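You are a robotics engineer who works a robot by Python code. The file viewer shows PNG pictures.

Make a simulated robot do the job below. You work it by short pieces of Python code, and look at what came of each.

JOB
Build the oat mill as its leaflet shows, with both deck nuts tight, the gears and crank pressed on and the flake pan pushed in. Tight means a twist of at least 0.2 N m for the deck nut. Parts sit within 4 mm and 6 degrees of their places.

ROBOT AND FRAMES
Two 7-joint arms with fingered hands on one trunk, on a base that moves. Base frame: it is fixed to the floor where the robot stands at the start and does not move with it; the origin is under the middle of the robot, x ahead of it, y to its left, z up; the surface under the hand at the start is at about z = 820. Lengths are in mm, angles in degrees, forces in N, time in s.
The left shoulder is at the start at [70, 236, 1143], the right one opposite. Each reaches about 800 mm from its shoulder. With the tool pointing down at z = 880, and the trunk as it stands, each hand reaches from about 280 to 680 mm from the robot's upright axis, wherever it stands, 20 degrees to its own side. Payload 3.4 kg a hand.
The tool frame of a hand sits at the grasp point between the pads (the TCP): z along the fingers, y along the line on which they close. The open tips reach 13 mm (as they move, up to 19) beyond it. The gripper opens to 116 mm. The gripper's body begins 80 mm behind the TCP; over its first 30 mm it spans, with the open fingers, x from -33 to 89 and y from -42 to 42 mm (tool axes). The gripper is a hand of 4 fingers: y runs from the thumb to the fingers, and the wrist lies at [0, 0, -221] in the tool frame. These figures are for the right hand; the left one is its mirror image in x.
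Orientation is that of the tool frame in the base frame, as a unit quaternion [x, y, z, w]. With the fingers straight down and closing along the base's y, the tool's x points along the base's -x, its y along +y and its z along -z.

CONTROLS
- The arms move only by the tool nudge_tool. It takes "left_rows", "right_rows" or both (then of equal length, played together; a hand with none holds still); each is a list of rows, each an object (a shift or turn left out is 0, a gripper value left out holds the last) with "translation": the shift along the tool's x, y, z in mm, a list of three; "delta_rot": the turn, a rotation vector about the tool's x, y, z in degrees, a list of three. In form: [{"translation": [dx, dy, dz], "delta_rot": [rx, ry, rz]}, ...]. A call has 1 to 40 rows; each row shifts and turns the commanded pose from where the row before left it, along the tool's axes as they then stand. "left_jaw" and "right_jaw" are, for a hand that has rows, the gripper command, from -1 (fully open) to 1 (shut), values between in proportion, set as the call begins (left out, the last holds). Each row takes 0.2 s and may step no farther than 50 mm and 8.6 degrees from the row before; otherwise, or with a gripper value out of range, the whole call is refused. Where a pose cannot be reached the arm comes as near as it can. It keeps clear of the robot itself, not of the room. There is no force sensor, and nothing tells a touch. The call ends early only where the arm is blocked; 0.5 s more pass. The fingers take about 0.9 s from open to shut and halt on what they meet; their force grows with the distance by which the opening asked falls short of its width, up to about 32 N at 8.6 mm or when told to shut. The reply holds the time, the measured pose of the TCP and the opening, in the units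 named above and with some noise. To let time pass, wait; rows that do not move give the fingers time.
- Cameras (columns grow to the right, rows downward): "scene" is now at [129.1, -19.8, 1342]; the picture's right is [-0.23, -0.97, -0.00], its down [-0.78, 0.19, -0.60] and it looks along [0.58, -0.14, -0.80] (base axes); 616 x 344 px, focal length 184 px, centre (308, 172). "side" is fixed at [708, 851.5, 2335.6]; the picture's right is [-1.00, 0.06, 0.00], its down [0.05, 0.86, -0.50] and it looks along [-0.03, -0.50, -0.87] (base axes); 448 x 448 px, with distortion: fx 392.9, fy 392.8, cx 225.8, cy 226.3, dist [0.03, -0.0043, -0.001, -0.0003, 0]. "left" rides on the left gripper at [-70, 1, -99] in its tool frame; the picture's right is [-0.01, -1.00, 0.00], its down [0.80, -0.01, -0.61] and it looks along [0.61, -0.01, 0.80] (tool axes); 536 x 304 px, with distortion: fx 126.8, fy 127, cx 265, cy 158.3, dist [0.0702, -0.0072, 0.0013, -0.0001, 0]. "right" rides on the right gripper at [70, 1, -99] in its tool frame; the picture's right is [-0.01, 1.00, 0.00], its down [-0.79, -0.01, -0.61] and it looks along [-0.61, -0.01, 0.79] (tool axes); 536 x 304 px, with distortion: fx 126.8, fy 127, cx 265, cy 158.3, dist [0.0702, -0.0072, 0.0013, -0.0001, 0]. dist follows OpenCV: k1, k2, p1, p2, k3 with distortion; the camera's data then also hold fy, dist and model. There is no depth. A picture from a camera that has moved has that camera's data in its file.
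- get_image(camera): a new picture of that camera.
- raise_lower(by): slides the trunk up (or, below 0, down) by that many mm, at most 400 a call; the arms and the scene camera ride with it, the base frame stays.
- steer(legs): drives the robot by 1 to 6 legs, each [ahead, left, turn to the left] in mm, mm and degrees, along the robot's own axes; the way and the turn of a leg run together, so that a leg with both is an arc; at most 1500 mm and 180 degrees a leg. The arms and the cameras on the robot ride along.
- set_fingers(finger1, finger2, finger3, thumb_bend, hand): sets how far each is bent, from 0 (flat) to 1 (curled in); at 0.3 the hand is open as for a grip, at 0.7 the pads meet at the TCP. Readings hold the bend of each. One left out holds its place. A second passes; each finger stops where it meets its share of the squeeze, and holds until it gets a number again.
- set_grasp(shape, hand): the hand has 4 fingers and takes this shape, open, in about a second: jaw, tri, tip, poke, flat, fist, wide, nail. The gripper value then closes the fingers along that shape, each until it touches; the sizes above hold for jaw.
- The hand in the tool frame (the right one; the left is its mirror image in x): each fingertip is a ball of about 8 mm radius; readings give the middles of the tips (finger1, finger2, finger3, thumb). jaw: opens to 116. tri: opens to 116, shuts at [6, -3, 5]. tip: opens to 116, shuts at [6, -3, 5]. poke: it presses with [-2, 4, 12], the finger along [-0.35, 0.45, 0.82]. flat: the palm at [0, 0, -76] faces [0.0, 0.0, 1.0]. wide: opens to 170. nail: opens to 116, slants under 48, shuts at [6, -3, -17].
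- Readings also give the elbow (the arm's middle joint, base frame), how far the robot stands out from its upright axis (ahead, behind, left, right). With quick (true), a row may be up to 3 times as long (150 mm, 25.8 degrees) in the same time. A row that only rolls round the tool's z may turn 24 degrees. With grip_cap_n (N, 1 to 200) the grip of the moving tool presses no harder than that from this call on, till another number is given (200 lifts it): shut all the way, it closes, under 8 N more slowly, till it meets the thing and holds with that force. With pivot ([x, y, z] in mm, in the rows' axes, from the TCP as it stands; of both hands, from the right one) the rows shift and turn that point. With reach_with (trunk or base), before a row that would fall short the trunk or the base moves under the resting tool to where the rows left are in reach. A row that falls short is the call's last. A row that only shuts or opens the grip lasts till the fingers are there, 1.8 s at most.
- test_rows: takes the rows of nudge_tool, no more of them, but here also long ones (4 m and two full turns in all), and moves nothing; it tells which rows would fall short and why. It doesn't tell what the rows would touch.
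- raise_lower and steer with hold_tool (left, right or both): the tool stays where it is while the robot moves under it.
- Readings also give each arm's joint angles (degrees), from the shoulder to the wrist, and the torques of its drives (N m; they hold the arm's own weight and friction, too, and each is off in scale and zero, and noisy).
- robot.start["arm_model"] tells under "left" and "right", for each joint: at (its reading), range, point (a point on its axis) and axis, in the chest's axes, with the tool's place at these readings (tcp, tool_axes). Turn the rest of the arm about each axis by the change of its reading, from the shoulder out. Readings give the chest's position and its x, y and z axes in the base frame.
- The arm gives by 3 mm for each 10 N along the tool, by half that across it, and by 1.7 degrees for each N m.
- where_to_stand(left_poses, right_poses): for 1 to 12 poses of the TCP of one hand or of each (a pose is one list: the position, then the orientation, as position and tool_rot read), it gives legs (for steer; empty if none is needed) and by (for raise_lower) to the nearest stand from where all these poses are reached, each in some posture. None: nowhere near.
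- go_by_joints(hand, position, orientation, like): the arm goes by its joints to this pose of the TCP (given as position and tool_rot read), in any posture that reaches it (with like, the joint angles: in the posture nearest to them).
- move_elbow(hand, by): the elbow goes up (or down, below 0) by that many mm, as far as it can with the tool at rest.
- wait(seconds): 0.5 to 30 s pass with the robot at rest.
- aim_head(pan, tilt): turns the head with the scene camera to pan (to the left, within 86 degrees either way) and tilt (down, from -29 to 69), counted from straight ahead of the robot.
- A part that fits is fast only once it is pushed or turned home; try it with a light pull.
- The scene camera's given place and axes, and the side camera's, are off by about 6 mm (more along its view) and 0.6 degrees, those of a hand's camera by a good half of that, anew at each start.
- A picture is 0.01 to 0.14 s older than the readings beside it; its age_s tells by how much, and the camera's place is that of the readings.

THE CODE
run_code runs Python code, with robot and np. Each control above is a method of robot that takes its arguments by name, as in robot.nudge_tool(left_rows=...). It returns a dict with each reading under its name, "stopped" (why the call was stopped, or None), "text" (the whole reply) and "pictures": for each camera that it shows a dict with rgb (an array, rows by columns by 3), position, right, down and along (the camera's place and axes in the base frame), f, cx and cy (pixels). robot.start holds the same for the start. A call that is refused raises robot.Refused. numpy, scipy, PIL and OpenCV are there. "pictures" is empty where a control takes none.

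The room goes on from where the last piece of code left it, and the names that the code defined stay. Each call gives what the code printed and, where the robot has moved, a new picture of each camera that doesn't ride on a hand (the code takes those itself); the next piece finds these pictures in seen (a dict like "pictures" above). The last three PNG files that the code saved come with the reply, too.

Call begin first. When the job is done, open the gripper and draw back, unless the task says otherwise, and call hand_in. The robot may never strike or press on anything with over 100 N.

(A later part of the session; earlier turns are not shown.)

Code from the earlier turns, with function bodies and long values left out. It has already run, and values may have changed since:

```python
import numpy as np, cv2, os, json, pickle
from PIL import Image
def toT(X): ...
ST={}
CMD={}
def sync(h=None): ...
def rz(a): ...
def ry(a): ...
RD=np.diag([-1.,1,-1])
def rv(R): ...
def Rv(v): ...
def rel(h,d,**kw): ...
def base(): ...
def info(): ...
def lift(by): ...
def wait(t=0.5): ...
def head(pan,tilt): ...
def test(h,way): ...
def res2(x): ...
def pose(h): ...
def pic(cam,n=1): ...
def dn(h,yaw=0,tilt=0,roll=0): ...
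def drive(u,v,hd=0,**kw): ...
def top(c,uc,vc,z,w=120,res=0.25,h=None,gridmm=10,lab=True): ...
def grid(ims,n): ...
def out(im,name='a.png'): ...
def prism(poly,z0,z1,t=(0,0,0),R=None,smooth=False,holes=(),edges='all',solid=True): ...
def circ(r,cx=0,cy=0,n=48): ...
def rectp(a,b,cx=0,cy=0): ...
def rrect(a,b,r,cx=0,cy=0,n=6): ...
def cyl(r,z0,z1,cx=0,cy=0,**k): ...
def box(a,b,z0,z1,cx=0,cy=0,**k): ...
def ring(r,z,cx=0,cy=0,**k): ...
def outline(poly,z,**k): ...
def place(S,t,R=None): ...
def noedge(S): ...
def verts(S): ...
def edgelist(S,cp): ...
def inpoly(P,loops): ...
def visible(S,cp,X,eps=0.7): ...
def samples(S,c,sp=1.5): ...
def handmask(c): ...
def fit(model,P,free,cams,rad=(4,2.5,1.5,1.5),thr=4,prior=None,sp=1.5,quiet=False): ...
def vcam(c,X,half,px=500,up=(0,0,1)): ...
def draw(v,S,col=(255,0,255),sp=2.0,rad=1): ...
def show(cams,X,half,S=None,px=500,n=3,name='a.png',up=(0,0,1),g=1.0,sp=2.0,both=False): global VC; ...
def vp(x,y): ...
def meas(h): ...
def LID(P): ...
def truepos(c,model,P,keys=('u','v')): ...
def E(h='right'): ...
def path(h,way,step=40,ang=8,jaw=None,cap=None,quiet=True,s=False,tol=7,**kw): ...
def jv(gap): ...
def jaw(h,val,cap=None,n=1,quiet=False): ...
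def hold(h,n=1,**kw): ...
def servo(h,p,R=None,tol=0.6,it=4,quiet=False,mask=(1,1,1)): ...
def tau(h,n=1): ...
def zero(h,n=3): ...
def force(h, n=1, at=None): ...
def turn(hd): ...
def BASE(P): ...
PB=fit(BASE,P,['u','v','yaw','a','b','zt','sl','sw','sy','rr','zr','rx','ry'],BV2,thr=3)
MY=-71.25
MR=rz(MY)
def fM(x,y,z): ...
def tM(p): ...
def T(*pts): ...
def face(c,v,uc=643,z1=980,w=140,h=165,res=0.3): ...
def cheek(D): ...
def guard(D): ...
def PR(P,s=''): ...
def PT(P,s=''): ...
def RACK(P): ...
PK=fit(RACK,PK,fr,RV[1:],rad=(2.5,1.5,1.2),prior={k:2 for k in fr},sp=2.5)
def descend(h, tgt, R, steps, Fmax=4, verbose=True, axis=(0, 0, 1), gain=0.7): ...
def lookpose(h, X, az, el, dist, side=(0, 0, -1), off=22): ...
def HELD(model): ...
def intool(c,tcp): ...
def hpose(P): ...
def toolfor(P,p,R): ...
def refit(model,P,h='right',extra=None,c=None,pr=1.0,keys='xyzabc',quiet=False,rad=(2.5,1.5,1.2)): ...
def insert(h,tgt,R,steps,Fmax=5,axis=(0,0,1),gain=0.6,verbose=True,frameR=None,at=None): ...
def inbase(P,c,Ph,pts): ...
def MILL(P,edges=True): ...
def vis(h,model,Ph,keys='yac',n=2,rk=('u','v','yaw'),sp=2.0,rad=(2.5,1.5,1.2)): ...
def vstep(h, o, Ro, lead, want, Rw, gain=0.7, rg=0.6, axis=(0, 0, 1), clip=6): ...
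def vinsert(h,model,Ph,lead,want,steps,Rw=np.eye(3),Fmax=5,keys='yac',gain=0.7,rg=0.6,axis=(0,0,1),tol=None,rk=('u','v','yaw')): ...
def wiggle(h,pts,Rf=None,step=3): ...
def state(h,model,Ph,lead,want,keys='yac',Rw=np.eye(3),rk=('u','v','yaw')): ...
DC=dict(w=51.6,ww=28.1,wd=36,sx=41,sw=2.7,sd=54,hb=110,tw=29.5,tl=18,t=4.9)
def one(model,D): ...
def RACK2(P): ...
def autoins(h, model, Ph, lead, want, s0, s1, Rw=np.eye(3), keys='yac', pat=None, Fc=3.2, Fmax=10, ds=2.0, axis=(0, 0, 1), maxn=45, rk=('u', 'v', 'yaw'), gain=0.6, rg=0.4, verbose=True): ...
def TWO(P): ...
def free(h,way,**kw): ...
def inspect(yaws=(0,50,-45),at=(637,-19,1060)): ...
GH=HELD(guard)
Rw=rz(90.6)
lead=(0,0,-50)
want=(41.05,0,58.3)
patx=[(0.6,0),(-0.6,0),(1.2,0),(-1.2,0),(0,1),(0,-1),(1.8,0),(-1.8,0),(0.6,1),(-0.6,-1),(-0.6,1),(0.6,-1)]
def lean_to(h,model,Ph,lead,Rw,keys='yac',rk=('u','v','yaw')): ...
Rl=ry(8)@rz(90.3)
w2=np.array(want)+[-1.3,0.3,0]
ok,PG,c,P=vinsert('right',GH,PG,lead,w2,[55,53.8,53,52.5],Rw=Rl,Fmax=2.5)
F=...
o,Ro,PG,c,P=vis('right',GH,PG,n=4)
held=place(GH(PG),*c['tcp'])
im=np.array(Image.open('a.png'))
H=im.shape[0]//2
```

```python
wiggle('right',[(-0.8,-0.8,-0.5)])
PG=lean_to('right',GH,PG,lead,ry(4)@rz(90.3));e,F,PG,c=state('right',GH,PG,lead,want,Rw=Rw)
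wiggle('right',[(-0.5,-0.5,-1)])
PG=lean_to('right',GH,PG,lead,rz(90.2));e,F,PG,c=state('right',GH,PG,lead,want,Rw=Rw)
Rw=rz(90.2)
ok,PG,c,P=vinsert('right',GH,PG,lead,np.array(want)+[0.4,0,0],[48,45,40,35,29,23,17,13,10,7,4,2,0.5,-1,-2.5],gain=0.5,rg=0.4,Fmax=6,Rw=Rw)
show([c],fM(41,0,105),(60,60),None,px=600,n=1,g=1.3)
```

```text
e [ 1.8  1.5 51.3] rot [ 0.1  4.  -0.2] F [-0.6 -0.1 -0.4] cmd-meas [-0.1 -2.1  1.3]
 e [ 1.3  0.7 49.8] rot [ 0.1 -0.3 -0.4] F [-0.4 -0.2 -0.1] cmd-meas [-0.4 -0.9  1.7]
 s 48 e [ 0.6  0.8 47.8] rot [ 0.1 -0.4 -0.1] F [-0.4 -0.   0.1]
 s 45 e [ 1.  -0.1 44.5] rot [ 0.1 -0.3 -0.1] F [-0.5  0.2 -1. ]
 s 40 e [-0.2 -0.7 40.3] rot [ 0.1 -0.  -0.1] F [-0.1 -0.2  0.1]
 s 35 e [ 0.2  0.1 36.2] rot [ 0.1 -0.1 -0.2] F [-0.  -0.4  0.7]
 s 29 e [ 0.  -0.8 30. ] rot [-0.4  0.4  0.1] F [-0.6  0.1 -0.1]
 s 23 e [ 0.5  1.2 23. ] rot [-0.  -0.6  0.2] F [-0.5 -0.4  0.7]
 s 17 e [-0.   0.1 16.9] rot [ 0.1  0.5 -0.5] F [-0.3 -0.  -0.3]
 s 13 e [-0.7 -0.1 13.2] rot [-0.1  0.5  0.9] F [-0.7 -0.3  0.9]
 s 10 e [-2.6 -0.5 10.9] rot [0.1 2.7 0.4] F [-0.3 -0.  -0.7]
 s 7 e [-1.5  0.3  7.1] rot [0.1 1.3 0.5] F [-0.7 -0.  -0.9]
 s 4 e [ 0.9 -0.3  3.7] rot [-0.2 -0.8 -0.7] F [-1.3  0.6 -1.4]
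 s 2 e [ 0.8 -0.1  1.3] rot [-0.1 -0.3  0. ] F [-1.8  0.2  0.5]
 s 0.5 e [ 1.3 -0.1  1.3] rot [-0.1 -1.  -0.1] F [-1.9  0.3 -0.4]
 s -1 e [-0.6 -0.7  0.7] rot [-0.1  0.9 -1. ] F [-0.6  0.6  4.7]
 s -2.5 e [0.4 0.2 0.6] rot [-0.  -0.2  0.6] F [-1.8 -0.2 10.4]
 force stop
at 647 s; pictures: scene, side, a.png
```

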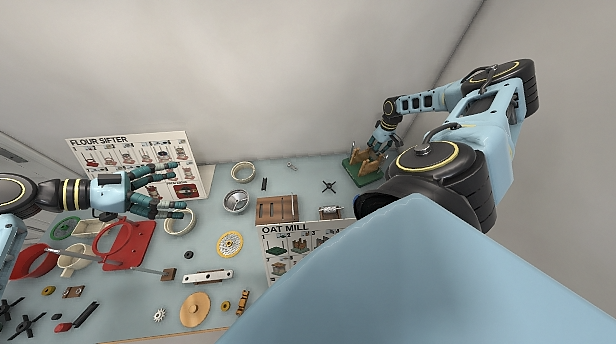

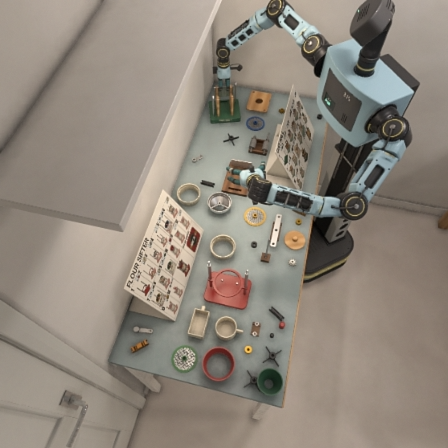

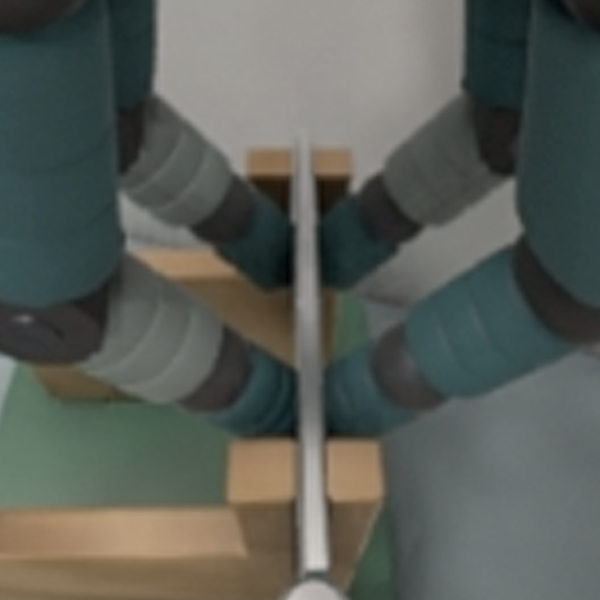

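```python
rel('right',(0,0,3.5));jaw('right',jv(18),n=2,quiet=True);rel('right',(0,0,20),step=7);rel('right',(0,0,70),step=25);wait()
ca=pic('right',2)
def cheeksM(P): return place(cheek(DC),(P['x1'],P['y1'],110.3),rz(P.get('c1',0)))+place(cheek(DC),(P['x2'],P['y2'],110.3),rz(P.get('c2',0)))
DG={k:PG[k] for k in('gw','gh','n0','n1','nd','gt')}
def M3(P): return place(cheeksM(P)+place(guard(DG),((P['x1']+P['x2'])/2+41,0,P['zg']),rz(90)),(P['u'],P['v'],P['zt']),rz(P['yaw']))+BASE(P)
Q=fit(M3,dict(PB,x1=0,x2=0,y1=36,y2=-36,zg=107),['u','v','x1','x2','y1','y2'],[ca],rad=(3,1.5,1.2))
R=dn('right',0);g=np.array([636.3,-155.4,876.5]);GONE=[1,2,3]
free('right',[([700,-300,1060],dn('right',0)),(g+[0,0,130],R),(g+[0,0,42],R)],jaw=jv(16));servo('right',g+[0,0,32],R,tol=1)
PK['gt']=2;c=pic('right',2);P=fit(RACK2,PK,['v4','yaw4'],[c],rad=(3,1.5,1.2));zero('right')
if abs(P['v4']-g[1])<2 and descend('right',g,R,[20,10,4,0],Fmax=4.5,verbose=False):
    jaw('right',1,cap=200,n=3);g2=meas('right')[0];print(g2)
    if descend('right',g2,R,[3,8,16,28],Fmax=8,verbose=False):
        rel('right',(0,0,60),step=20);HV=inspect()
        PG2=fit(GH,dict(PG,x=0,y=0.5,z=-6,a=0,b=0,c=0),list('xyzabc'),HV,rad=(4,2.5,1.5,1.2),thr=2.5)
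        show(HV,(0,0,25),(65,55),GH(PG2),px=450,n=4,up=(0,0,-1),g=1.2,sp=3)
```

```text
fit u=804.7(0.2) v=-498.6(0.3) x1=0.5(0.4) x2=0.2(0.4) y1=35.3(0.4) y2=-36.6(0.2) n 1597 med 0.17
servo right [ 635.7 -154.7  908.8] e [ 0.6 -0.7 -0.3] [0.1 0.1 0.2] n 2
fit v4=-155.8(0.2) yaw4=-0.4(0.3) n 208 med 0.21
right jaw 1 gap 0.5 tips [[19.1, 8.5, 3.8], [-19.0, 8.0, 3.4], [-19.1, -5.4, 4.0], [19.6, -4.3, 3.5]]
[ 636.1 -156.2  876.6]
fit x=-1.2(0.2) y=1.5(0.1) z=-6.0(0.2) a=1.3(0.3) b=0.2(0.3) c=0.1(0.2) n 1038 med 0.2
at 681 s; pictures: scene, side, a.png
```

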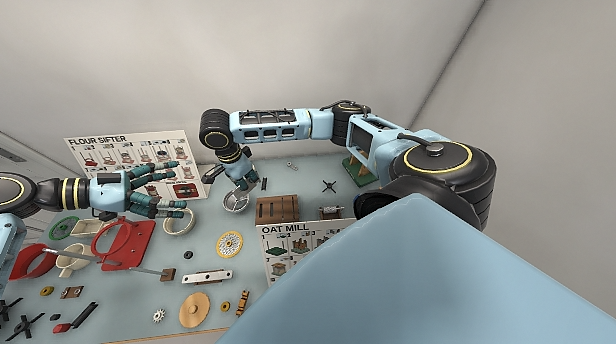

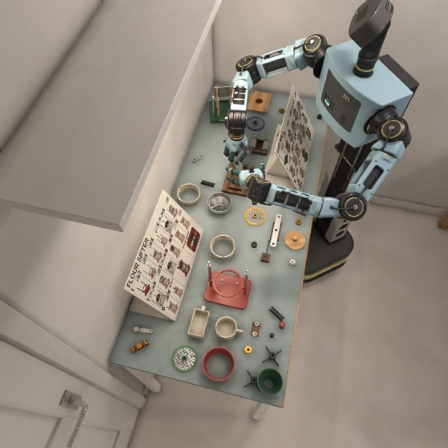

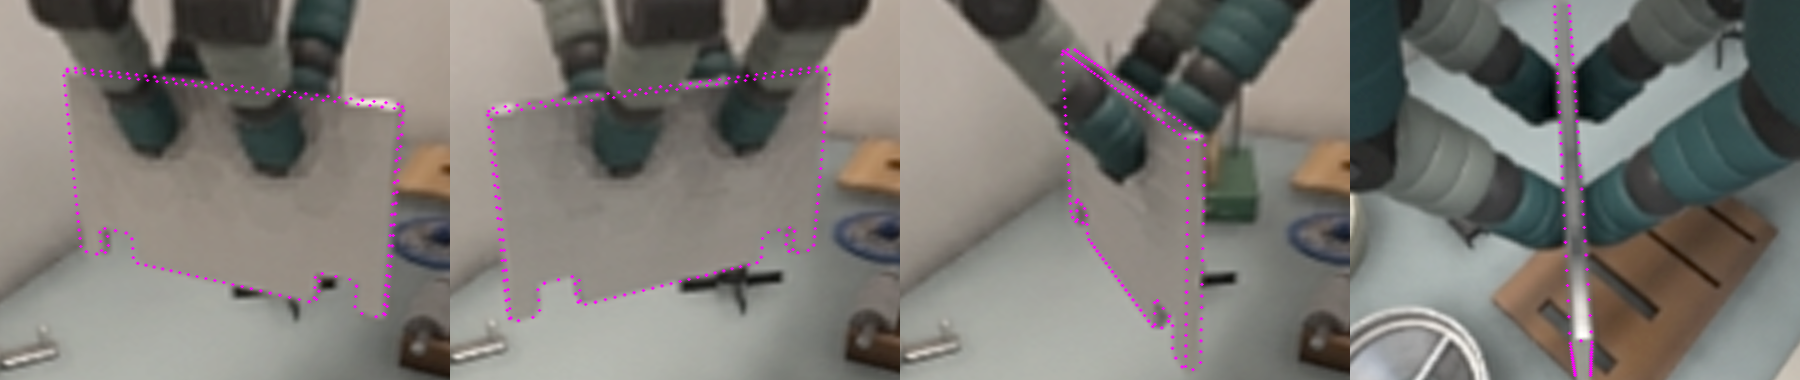

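```python
PG=dict(PG2);PG['x']+=0.6
STATIC=cheeksM(dict(x1=0.6,x2=0.4,y1=35.9,y2=-36))+place(guard(DG),(41.5,0,107),rz(90))
lead=(0,0,-50);want=np.array([-40.5,0,58.3]);Rw=rz(90);Rl=ry(6)@Rw
tg,R=toolfor(PG,fM(*(want+[-0.8,0,68]-Rl@np.array(lead))),MR@Rl)
free('right',[([720,-300,1085],dn('right',10)),(np.r_[tg[:2],1085],R),(tg+[0,0,10],R)])
servo('right',tg,R,tol=1.0);rel('right',(0,0,-2));zero('right')
w2=want+[-0.8,0,0]
ok,PG,c,P=vinsert('right',GH,PG,lead,w2,[64.5],tol=0.6,Rw=Rl)
ok,PG,c,P=vinsert('right',GH,PG,lead,w2,[62,59,56.5,54.5,53,52,51],Rw=Rl,Fmax=2.5)
for i in range(10):
    e,F,PG,c=state('right',GH,PG,lead,want,Rw=Rl)
    if e[2]<52.0 or e[0]>3.5: break
    wiggle('right',[(0.7 if F[2]>2 else 0,0,np.clip((F[2]-3.5)/3.5,-0.8,0.7))])
held=place(GH(PG),*c['tcp']);show([c],fM(-41,-10,110),(40,55),[MILL(PB)+noedge(held),held],px=500,n=1,g=1.3,sp=2)
```

```text
servo right [ 791.6 -466.8 1020.1] e [ 0.3  0.7 -0.3] [-0.2  0.2  0.1] n 3
 s 64.5 e [-0.8 -0.2 64. ] rot [-0.   2.3  0.3] F [ 0.  -0.1  0.5]
 s 64.5 e [-0.6 -0.3 64.5] rot [0.2 0.5 0. ] F [ 0.2  0.2 -0.4]
 s 64.5 e [ 0.7 -0.8 65.3] rot [0.  0.2 0.3] F [ 0.3  0.2 -0. ]
 s 64.5 e [-0.2  0.3 64.2] rot [-0.1  0.1  0. ] F [-0.2 -0.1  0.1]
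 s 62 e [ 0.5 -0.6 61.7] rot [-0.1  0.   0.3] F [ 0.1 -0.2  1.1]
 s 59 e [-0.5 -0.4 59.8] rot [-0.1  0.1  0.1] F [ 0.2  0.3 -0. ]
 s 56.5 e [ 0.1  0.3 55.6] rot [-0.1  0.1  0.1] F [-0.1 -0.2  1.1]
 s 54.5 e [ 0.4  0.7 54.9] rot [ 0.2 -0.1  0.1] F [ 0.   0.3 -0.1]
 s 53 e [ 0.4  0.8 52.9] rot [ 0.2 -0.1 -0.4] F [-0.1 -0.3  0.9]
 s 52 e [ 0.1  0.3 51.2] rot [0.1 0.6 0.3] F [ 0.2  0.2 -0.2]
 s 51 e [-0.  -1.1 52. ] rot [-0.  -0.7 -0. ] F [ 0.1  0.6 -1.2]
 e [-0.8 -1.  52. ] rot [-0.  -0.7 -0. ] F [ 0.1  0.6 -1.2] cmd-meas [-1.5 -0.8  0.2]
 e [-0.5 -0.5 50.7] rot [-0.1 -0.6 -0.1] F [-0.1 -0.1  0.6] cmd-meas [-0.9 -0.9  0.8]
at 696 s; pictures: scene, side, a.png
```

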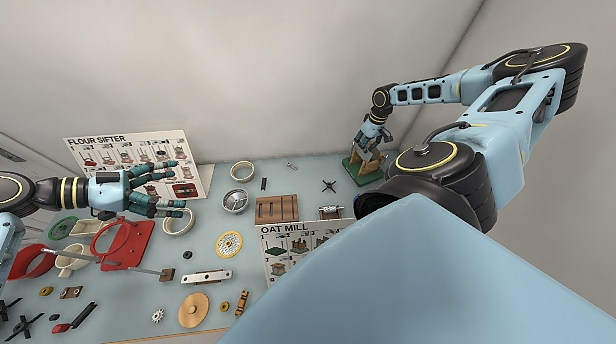

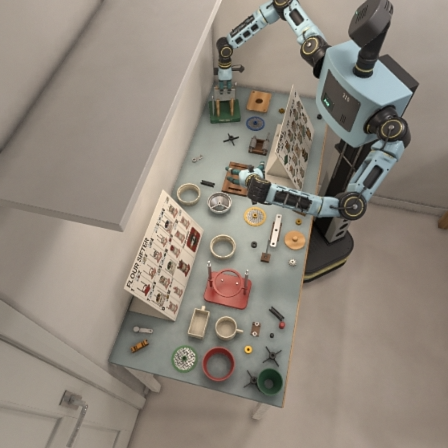

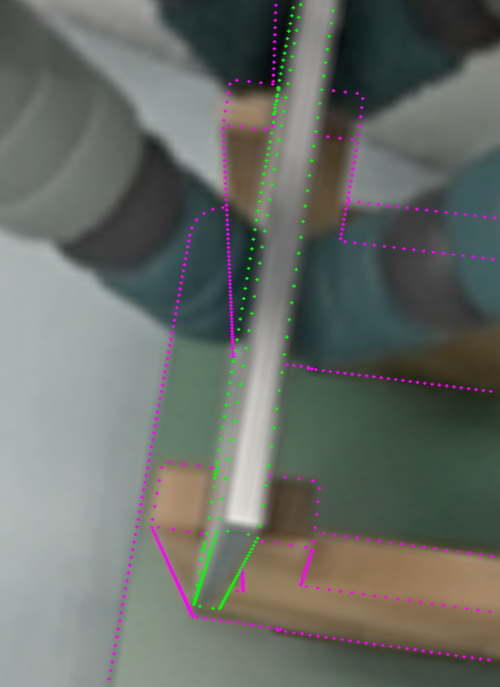

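```python
PG=lean_to('right',GH,PG,lead,ry(3)@Rw);wiggle('right',[(0,0,-1)]);PG=lean_to('right',GH,PG,lead,Rw)
ok,PG,c,P=vinsert('right',GH,PG,lead,want,[47,42,36,30,24,18,13,9,5,2,0.5,-1,-2.5],gain=0.4,rg=0.2,Fmax=6,Rw=Rw)
show([c],fM(-41,0,105),(60,60),None,px=500,n=1,g=1.3)
```

```text
s 47 e [-1.5 -1.  47.2] rot [ 0.2 -0.   0.2] F [ 0.2 -0.2  0.8]
 s 42 e [-0.8 -1.4 42.3] rot [0.2 0.5 0.2] F [-0.4 -0.2  0.7]
 s 36 e [ 0.1 -0.1 35.4] rot [-0.2  0.  -0.3] F [-0.2  0.3 -1. ]
 s 30 e [-0.1  0.4 30.3] rot [-0.1 -0.4  0.6] F [-0.   0.1  0.1]
 s 24 e [-0.3 -0.1 23.8] rot [-0.1 -0.3 -0.3] F [-0.1  0.2  0.1]
 s 18 e [-0.1  1.3 17.8] rot [-0.2 -0.7 -1. ] F [-0.5 -0.1  0.9]
 s 13 e [-0.2  1.4 14.3] rot [ 0.4 -0.4 -0.8] F [-0.3  0.1 -0.1]
 s 9 e [ 0.7 -0.1  8.7] rot [-0.1 -0.2 -0.7] F [-0.1  0.6 -0.7]
 s 5 e [ 0.2 -1.2  5.8] rot [-0.1 -0.  -0.5] F [-0.3  0.3  0.4]
 s 2 e [-0.  -0.5  0.8] rot [-0.1  0.4 -0.9] F [-0.5  0.1  0. ]
 s 0.5 e [-0.  -0.4  0.8] rot [-0.1  0.3 -1. ] F [-0.1  0.5 -1.1]
 s -1 e [-0.2  0.1  0.1] rot [ 0.3  0.3 -0.5] F [-0.6  0.3  3.2]
 s -2.5 e [-0.3  0.3 -0.2] rot [ 0.3  0.3 -0.5] F [-0.2 -0.   8.5]
 force stop
at 709 s; pictures: scene, side, a.png
```

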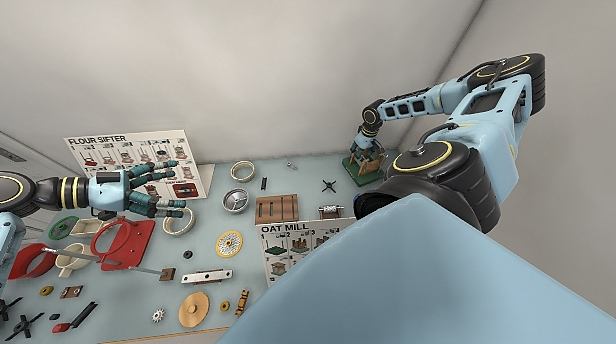

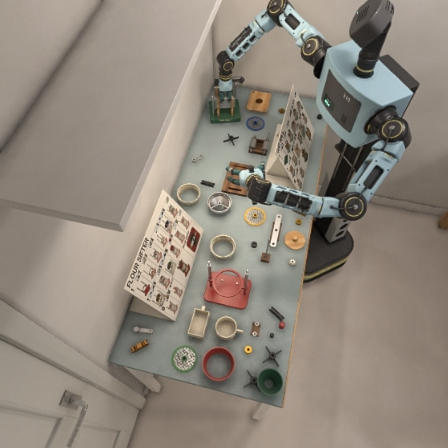

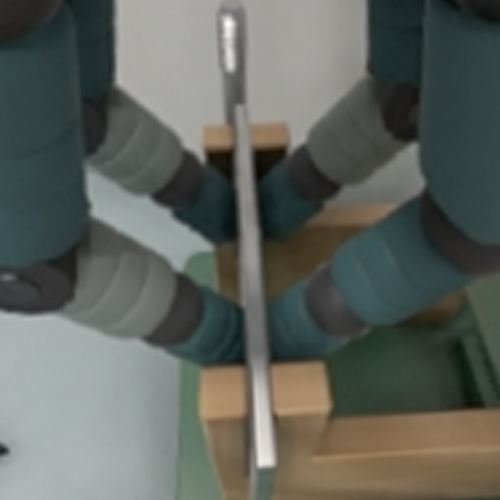

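```python
rel('right',(0,0,3));jaw('right',jv(18),n=2,quiet=True);rel('right',(0,0,20),step=7);rel('right',(0,0,60),step=25);jaw('right',-1,quiet=True)
MVW=[]
for p,y in [((0,-30,170),MY+90),((-25,-20,165),MY+45),((-30,0,165),MY)]:
    free('right',[(fM(*p),dn('right',y))]);wait();MVW.append(pic('right',2))
def frameM(P):
    xm=(P['x1']+P['x2'])/2
    return cheeksM(P)+place(guard(DG),(xm+41,P['yg1'],P['zg1']),rz(90))+place(guard(DG),(xm-41,P['yg2'],P['zg2']),rz(90))
def M4(P): return place(frameM(P),(P['u'],P['v'],P['zt']),rz(P['yaw']))+BASE(P)
QF=fit(M4,dict(PB,x1=0,x2=0,y1=36,y2=-36,zg1=107,zg2=107,yg1=0,yg2=0),['u','v','yaw','x1','x2','y1','y2','zg1','zg2','yg1','yg2'],MVW,rad=(3,1.5,1.2),sp=2)
STATIC=frameM(QF)
show(MVW,fM(0,0,80),(85,85),M4(QF),px=620,n=3,g=1.3,sp=4)
```

```text
fit u=803.5(0.1) v=-498.7(0.2) yaw=-71.4(0.1) x1=0.7(0.2) x2=1.2(0.2) y1=35.8(0.2) y2=-35.8(0.2) zg1=108.3(0.3) zg2=109.2(0.4) yg1=-0.0(0.4) yg2=1.6(0.4) n 4019 med 0.22
at 720 s; pictures: scene, side, a.png
```

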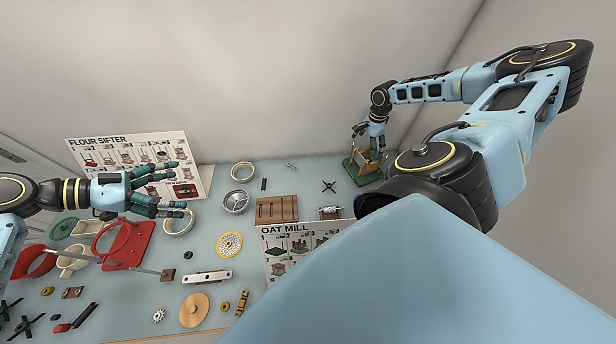

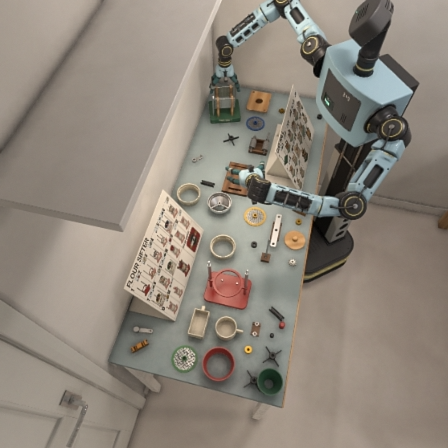

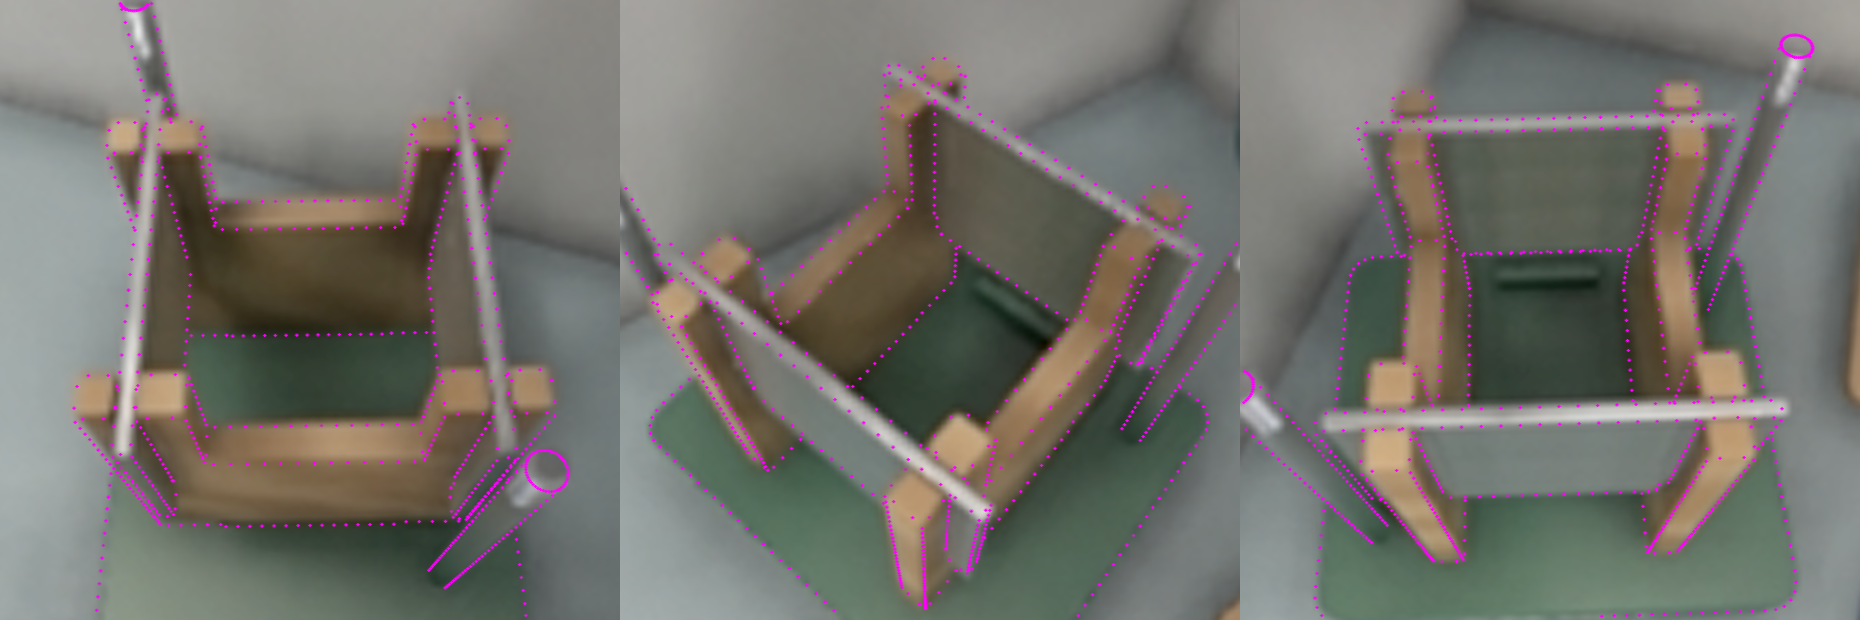

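```python
def park(h,z=1180,R=None,out=230,fwd=400):
    sync(h);b=base();p=CMD[h][0];sg=1 if h=='left' else -1
    q=np.array([b[0],b[1],0])+rz(b[2])@np.array([fwd,sg*out,z]);way=[]
    if p[2]<z-70: way.append((np.array([p[0],p[1],z-50]),None))
    way.append((q,rz(b[2])@dn(h) if R is None else R))
    return free(h,way)
def chestto(z):
    d=z-ST['chest position'][2]
    if abs(d)>8: lift(d);wait();sync()
chestto(1420);park('right',1200);park('left',1200);info()
drive(-40,300,40);turn(-25);drive(100,440,-25);head(25,50);info()
```

```text
base [ 199.2 -216.2   39.6] chest z 1416.8 travel [-925.0, 15.0] t 730.0
left [ 359.   216.9 1199.3] z [0.003, -0.001, -1.0] x [0.775, 0.632, 0.002] elbow [  64.7  280.4 1361.9] q [62.9, 61.6, -59.3, 122.9, 82.8, -102.0, -33.2] gap 115.6 jaw
right [ 649.7 -138.6 1200. ] z [-0.004, -0.002, -1.0] x [-0.77, -0.639, 0.004] elbow [ 655.9 -435.9 1356.5] q [61.1, 61.0, -57.3, 123.1, 82.3, -103.2, -32.7] gap 115.1 jaw
base [-34.5 291.8  39.8]
base [101.  441.4 -24.9]
base [101.  441.4 -24.9] chest z 1416.7 travel [-924.0, 16.0] t 742.8
left [ 561.4  480.4 1199.2] z [-0.002, -0.002, -1.0] x [0.906, -0.424, -0.001] elbow [ 485.5  774.1 1362.3] q [62.9, 61.6, -59.3, 122.8, 82.8, -102.0, -33.4] gap 115.6 jaw
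right [ 366.6   64.1 1200.9] z [0.0, 0.002, -1.0] x [-0.907, 0.421, 0.001] elbow [  96.6  -66.9 1359.2] q [61.0, 61.2, -57.2, 123.3, 82.2, -102.8, -32.7] gap 115.1 jaw
at 743 s; pictures: scene, side
```

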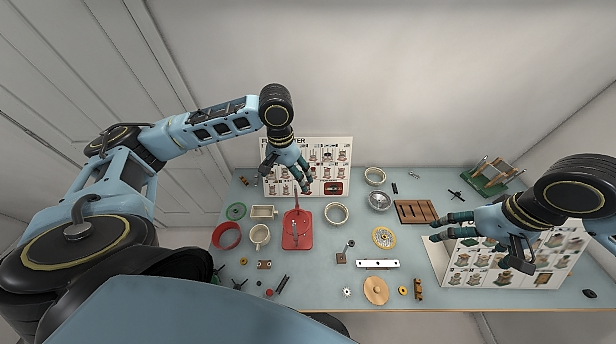

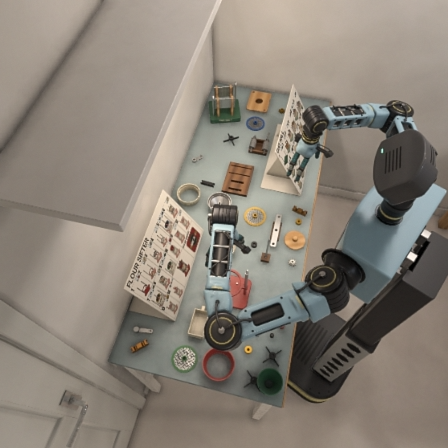

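```python
drive(205,450,-25);chestto(1340);info()
views=[([640,660,1080],dn('left',0)),([760,740,1000],dn('left',0)),([790,750,920],dn('left',-10)),([800,765,915],dn('left',-60)),([800,770,915],dn('left',-100))]
if test('left',[(np.array(p,float),R) for p,R in views]):
    KV=[]
    for p,R in views:
        free('left',[(p,R)]);wait();KV.append(pic('left',2));print(toT(ST['left_elbow']),ST['left_joint angles'])
    show(KV[1:],(830,730,830),(85,65),None,px=800,n=2,g=1.2)
    out(top(KV[1],810,730,820,220,0.3,180,20),'b.png')
```

```text
base [206.8 446.7 -24.9]
base [206.8 446.7 -24.9] chest z 1339.7 travel [-847.0, 93.0] t 747.3
left [ 665.1  491.3 1123.8] z [-0.0, -0.002, -1.0] x [0.904, -0.427, 0.001] elbow [ 591.2  785.9 1285.9] q [62.6, 61.6, -59.0, 122.7, 82.6, -102.0, -33.5] gap 115.6 jaw
right [ 467.9   75.9 1124.1] z [0.0, 0.002, -1.0] x [-0.907, 0.421, 0.001] elbow [ 199.1  -59.9 1280.8] q [60.7, 61.2, -57.0, 123.4, 82.1, -102.8, -32.7] gap 115.1 jaw
every row is in reach
[ 454.8  894.9 1382.5] [49.1, 105.4, -62.6, 135.6, 88.2, -73.9, -32.2]
[ 506.3  869.9 1332.3] [44.1, 90.3, -64.7, 97.9, 87.0, -69.6, -56.9]
[ 534.4  845.3 1282.7] [40.1, 76.7, -67.0, 79.9, 83.6, -62.8, -72.4]
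[ 541.2  843.2 1278.8] [42.3, 75.8, -69.3, 73.6, 86.9, -62.3, -129.0]
[ 540.5  841.8 1280.9] [41.1, 76.2, -68.2, 74.2, 86.6, -61.6, -168.4]
at 759 s; pictures: scene, side, a.png, b.png
```

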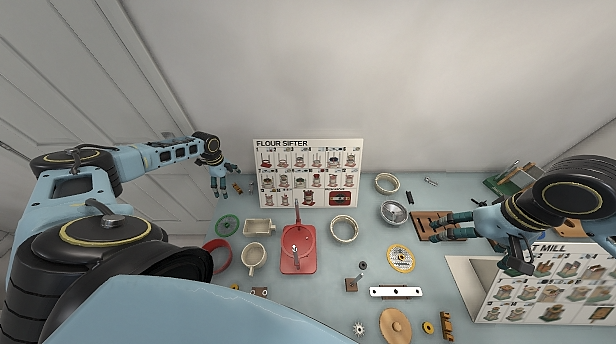

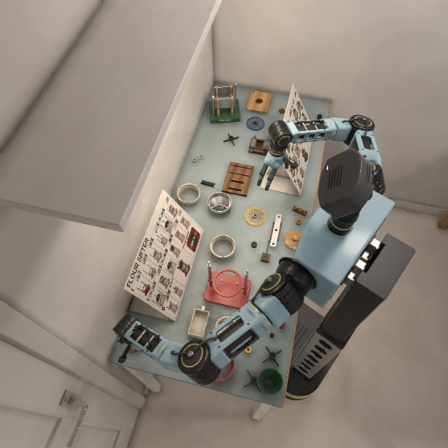

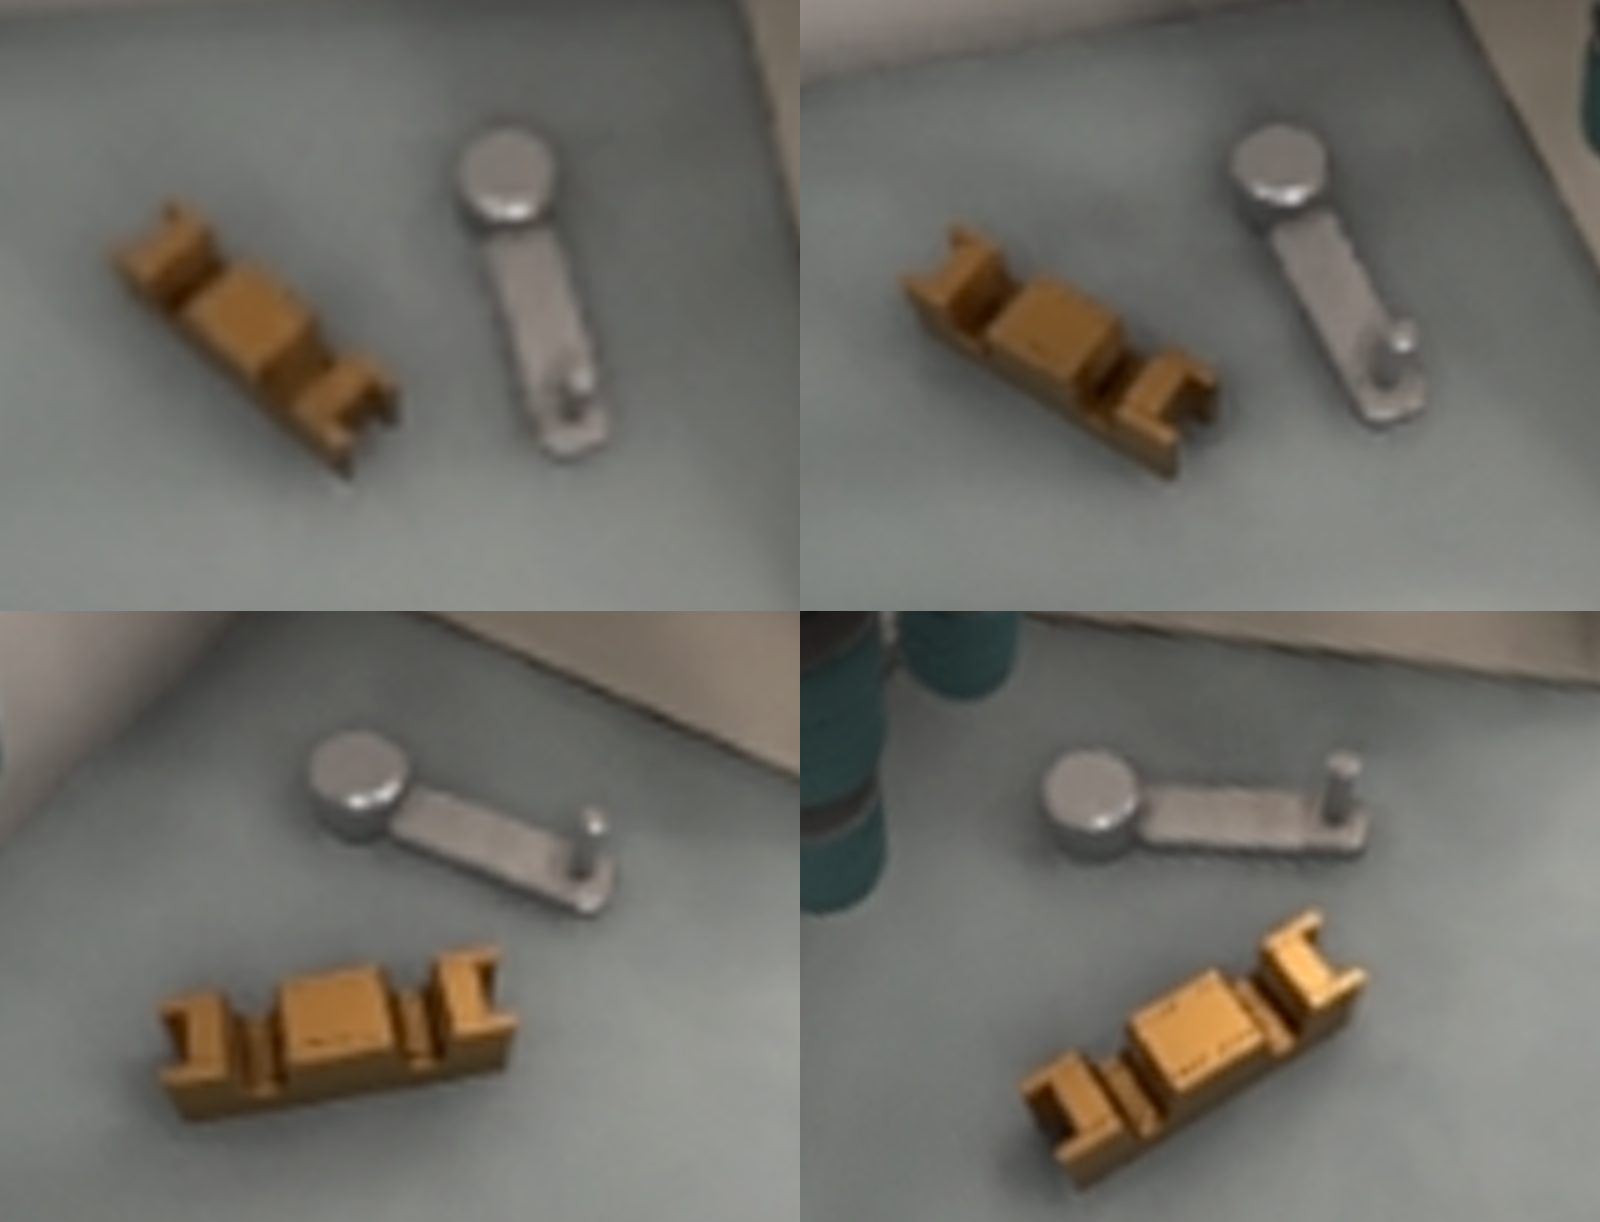

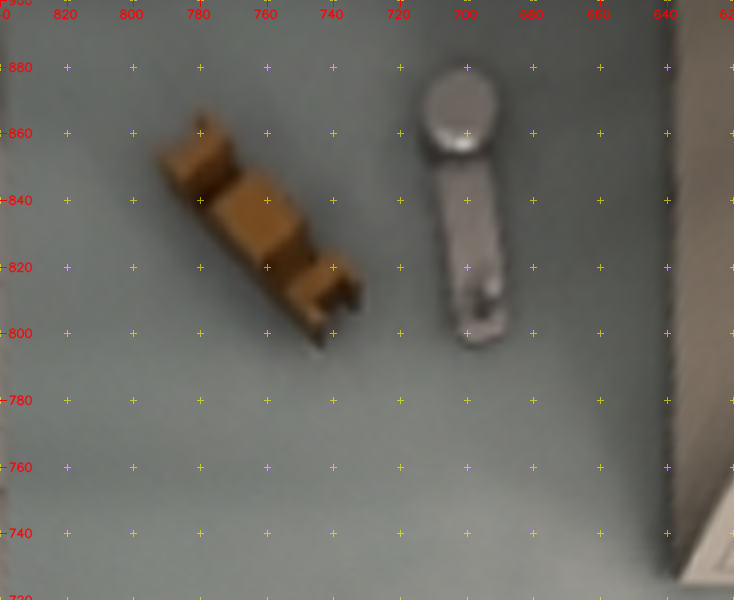

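```python
def block(D):
    L,Lc,t,tg,H,nx,nw,nd=[D[k] for k in('L','Lc','t','tg','H','nx','nw','nd')]
    def prof(L):
        half=[(nx-nw-0.7,H),(nx-nw,H-nd+2),(nx-nw+2,H-nd),(nx+nw-2,H-nd),(nx+nw,H-nd+2),(nx+nw+0.7,H),(L,H),(L,0)]
        return half+[(-x,z) for x,z in half[::-1]]
    Hs=[(-L,-t),(L,-t),(L,-tg),(Lc,-tg),(Lc,tg),(L,tg),(L,t),(-L,t),(-L,tg),(-Lc,tg),(-Lc,-tg),(-L,-tg)]
    a=nx+nw+0.5;b=nx-nw-0.5
    end=[(a,-t),(L,-t),(L,-tg),(Lc,-tg),(Lc,tg),(L,tg),(L,t),(a,t)]
    return [prism(Hs,0,H-nd,edges='botside'),prism(end,H-nd,H,edges='topside'),prism([(-x,y) for x,y in end[::-1]],H-nd,H,edges='topside'),box(b,t,H-nd,H,edges='topside')]
def crank(D):
    return [cyl(D['hr'],0,D['hh']),prism(rrect((D['cl']+D['ce'])/2,D['cw'],3,(D['cl']+D['ce'])/2,0),0,D['ct'],smooth=True),cyl(D['pr'],D['ct'],D['ph'],D['cl'],0,edges='topside')]
def ONT(model):
    def f(P): return place(model(P),(P['u'],P['v'],P.get('z',820)),rz(P['yaw']))
    return f
KB=ONT(block);KC=ONT(crank)
PBk=dict(u=823.5,v=759,yaw=45,L=33.5,Lc=27.3,t=8.5,tg=5.4,H=21,nx=16.5,nw=4.3,nd=12)
PBk=fit(KB,PBk,['u','v','yaw','H'],KV[2:],rad=(5,3,2))
PBk=fit(KB,PBk,['u','v','yaw','H','L','Lc','t','tg','nx','nw'],KV[2:],rad=(2,1.5,1.2),prior={k:1.5 for k in PBk})
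PCr=dict(u=858,v=703,yaw=186,hr=10,hh=16,cl=50,ce=8,cw=7,ct=5,pr=3,ph=24)
PCr=fit(KC,PCr,['u','v','yaw','hh','ph'],KV[2:],rad=(4,3,2))
PCr=fit(KC,PCr,['u','v','yaw','hh','ph','hr','cl','ce','cw','ct','pr'],KV[2:],rad=(2,1.5,1.2),prior={k:1.5 for k in PCr})
show(KV[2:],(832,730,830),(70,60),[KB(PBk),KC(PCr)],px=640,n=3,g=1.3,sp=2)
```

```text
fit u=825.0(0.2) v=760.6(0.2) yaw=43.2(0.3) H=21.2(0.5) n 946 med 0.23
fit u=825.3(0.2) v=760.7(0.2) yaw=43.1(0.3) H=21.3(0.5) L=33.0(0.3) Lc=27.5(0.4) t=8.7(0.2) tg=5.8(0.3) nx=15.4(0.2) nw=5.4(0.2) n 829 med 0.18
fit u=858.5(0.4) v=704.4(0.4) yaw=190.9(0.8) hh=14.8(0.9) ph=18.0(1.1) n 717 med 0.35
fit u=859.1(0.5) v=704.0(0.5) yaw=190.0(1.0) hh=14.3(0.8) ph=18.2(1.2) hr=10.6(0.3) cl=50.9(0.7) ce=7.1(0.9) cw=7.7(0.3) ct=4.3(0.9) pr=3.3(0.4) n 651 med 0.25
at 759 s; pictures: a.png
```

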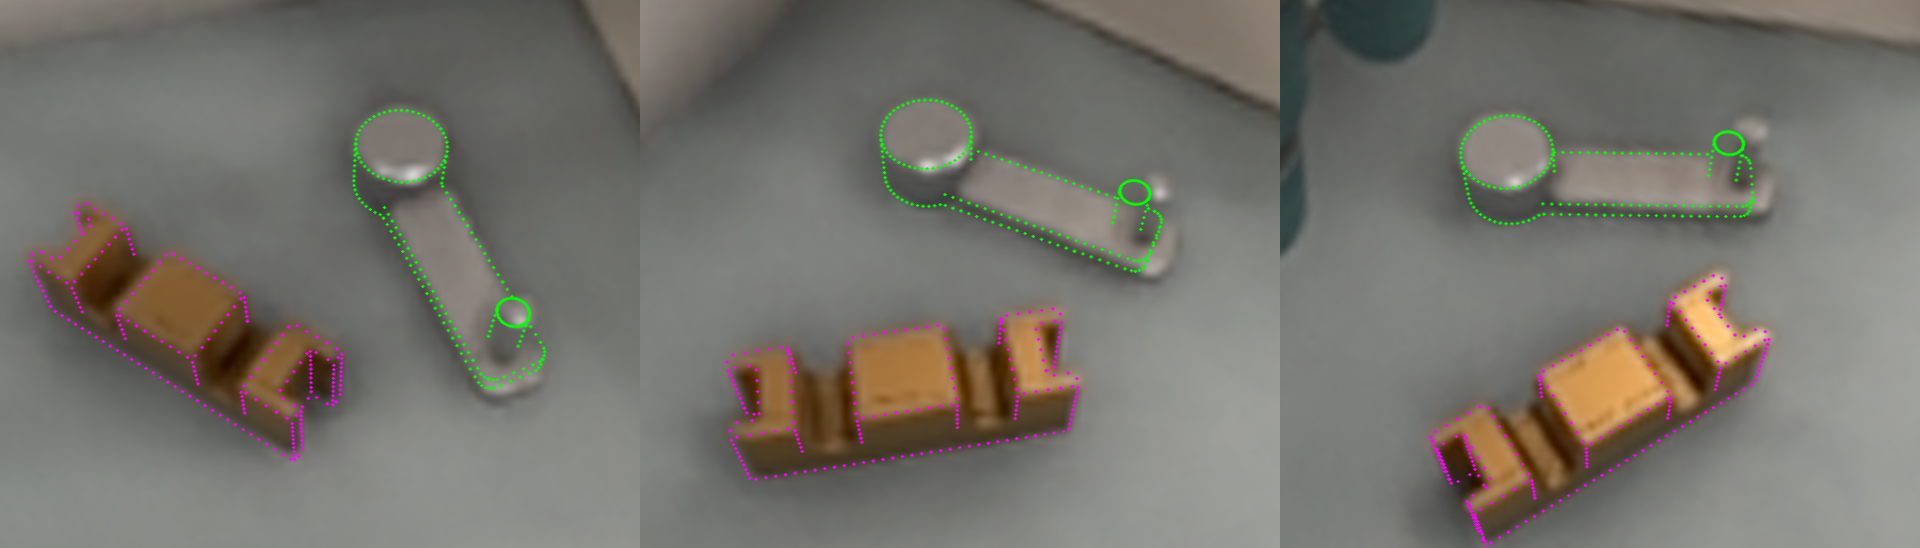

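```python
DB=dict(L=33,Lc=27.5,t=8.7,tg=5.7,H=22,nx=15.5,nw=5.2,nd=13);PBk.update(DB)
def pick(h,g,R,gap,check=None,hover=40,steps=(25,14,7,3,0),cap=200,up=(3,10,25),Fmax=4.5,approach=None):
    g=np.array(g,float)
    free(h,(approach or [])+[(g+[0,0,hover+12],R)],jaw=jv(gap),cap=200);servo(h,g+[0,0,hover],R,tol=1.0,quiet=True);zero(h)
    if check is not None:
        g2=check(pic(h,2));print('shift',g2-g)
        if np.linalg.norm(g2-g)>3: raise RuntimeError('part moved')
        g=(g+g2)/2
    if not descend(h,g,R,[s for s in steps if s<hover],Fmax=Fmax,verbose=False): raise RuntimeError('contact on the way down at %s'%(meas(h)[0]-g))
    m=servo(h,g,R,tol=0.7,it=2,quiet=True);print('at grasp e',m[0]-g,'F',force(h))
    jaw(h,1,cap=cap,n=3);m=meas(h);print('F',force(h))
    if up and not descend(h,m[0],R,up,Fmax=10,verbose=False): raise RuntimeError('load')
    print('gap',ST[h+'_finger_gap'])
def chk(model,P,dz,keys=('u','v','yaw'),off=(0,0)):
    def f(c):
        Q=fit(model,P,list(keys),[c],rad=(4,2.5,1.5),prior=dict(yaw=1.0));o=rz(P['yaw'])@[off[0],off[1],0];return np.array([Q['u']+o[0],Q['v']+o[1],dz])
    return f
R=dn('left',PBk['yaw'])
pick('left',[PBk['u'],PBk['v'],838.5],R,32,chk(KB,PBk,838.5),approach=[([800,765,930],dn('left',-30))])
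c=pic('left',2);BH=HELD(block);PHl=dict(DB,x=0,y=0,z=18.5,a=0,b=0,c=0,R0=RD)
PHl=refit(BH,PHl,'left',c=c,pr=1.5);show([intool(c,c['tcp'])],(0,0,5),(50,40),BH(PHl),px=700,n=1,up=(0,0,-1),g=1.3,both=True)
```

```text
fit u=824.2(0.2) v=761.5(0.2) yaw=43.2(0.4) n 253 med 0.19
shift [-1.1  0.8  0. ]
at grasp e [ 1.2  0.9 -1.1] F [-0.2 -0.2  0.5]
left jaw 1 gap 12.5 tips [[-18.9, 7.6, 1.7], [18.5, 14.1, 3.3], [19.2, -13.3, 4.2], [-17.3, -6.5, 0.7]]
F [0.2 0.5 4.7]
gap 12.0
fit x=-0.9(0.5) y=0.4(0.4) z=18.5(0.6) a=0.1(1.1) b=3.6(1.0) c=-0.4(0.4) n 183 med 0.1
at 777 s; pictures: scene, side, a.png
```

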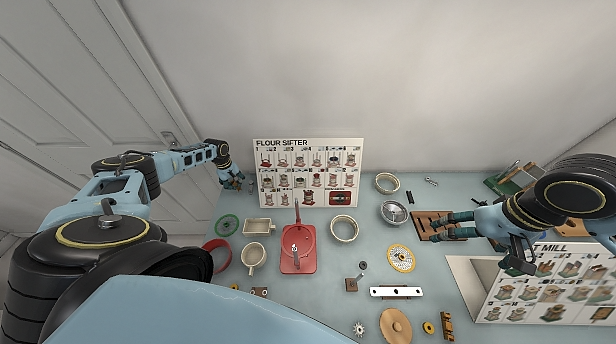

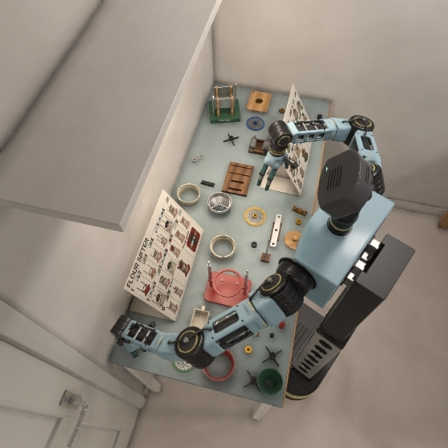

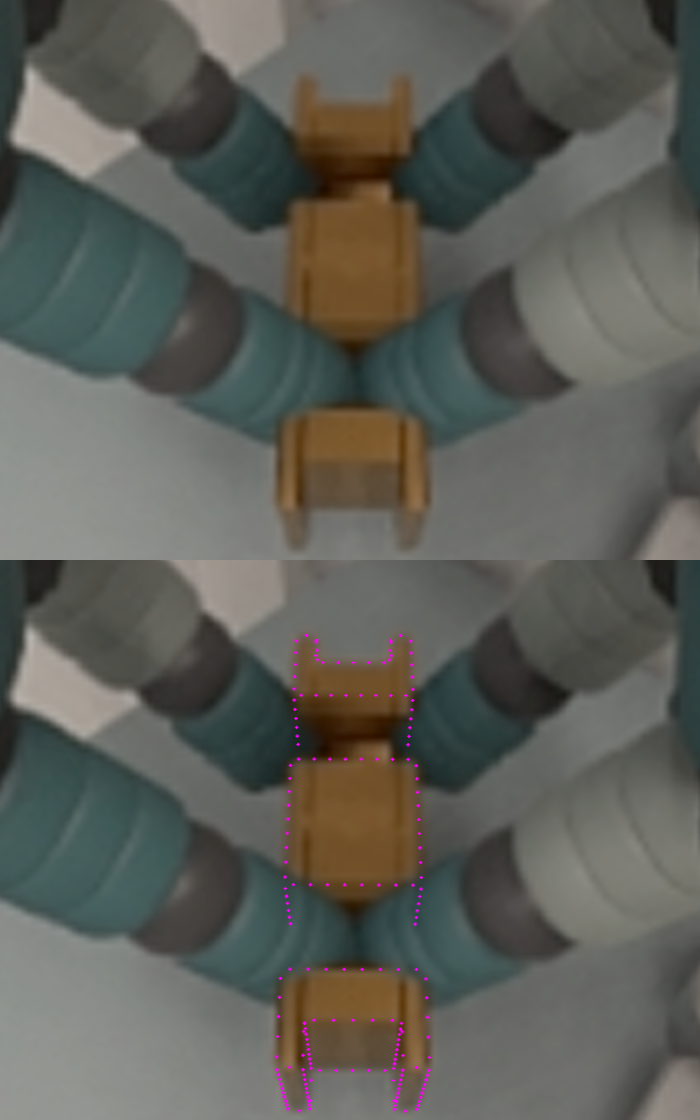

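```python
free('left',[([800,765,1000],None),([680,680,1120],dn('left',0))],step=25);chestto(1420);park('left',1200)
drive(-70,330,-25);turn(0);drive(-70,230,0);head(0,50);print(ST['left_finger_gap'],ST['left_fingertips'])
B1=[]
for p,y in [([340,40,960],0),([330,35,905],-15),([335,50,900],-70)]:
    free('right',[(p,dn('right',y))]);wait();B1.append(pic('right',2))
P1=fit(KB,dict(PBk,u=328,v=22,yaw=-14),['u','v','yaw'],B1,rad=(6,4,2.5,1.5,1.2))
show(B1,(328,30,830),(60,50),KB(P1),px=600,n=3,g=1.2)
```

```text
base [-68.7 334.5 -24.9]
base [-70.3 229.1   0.7]
9.4 [[-18.1, 7.8, 2.8], [19.5, 13.4, 3.4], [19.2, -13.3, 4.2], [-19.0, -6.8, 3.4]]
fit u=326.2(0.2) v=24.5(0.1) yaw=-16.3(0.3) n 850 med 0.21
at 801 s; pictures: scene, side, a.png
```

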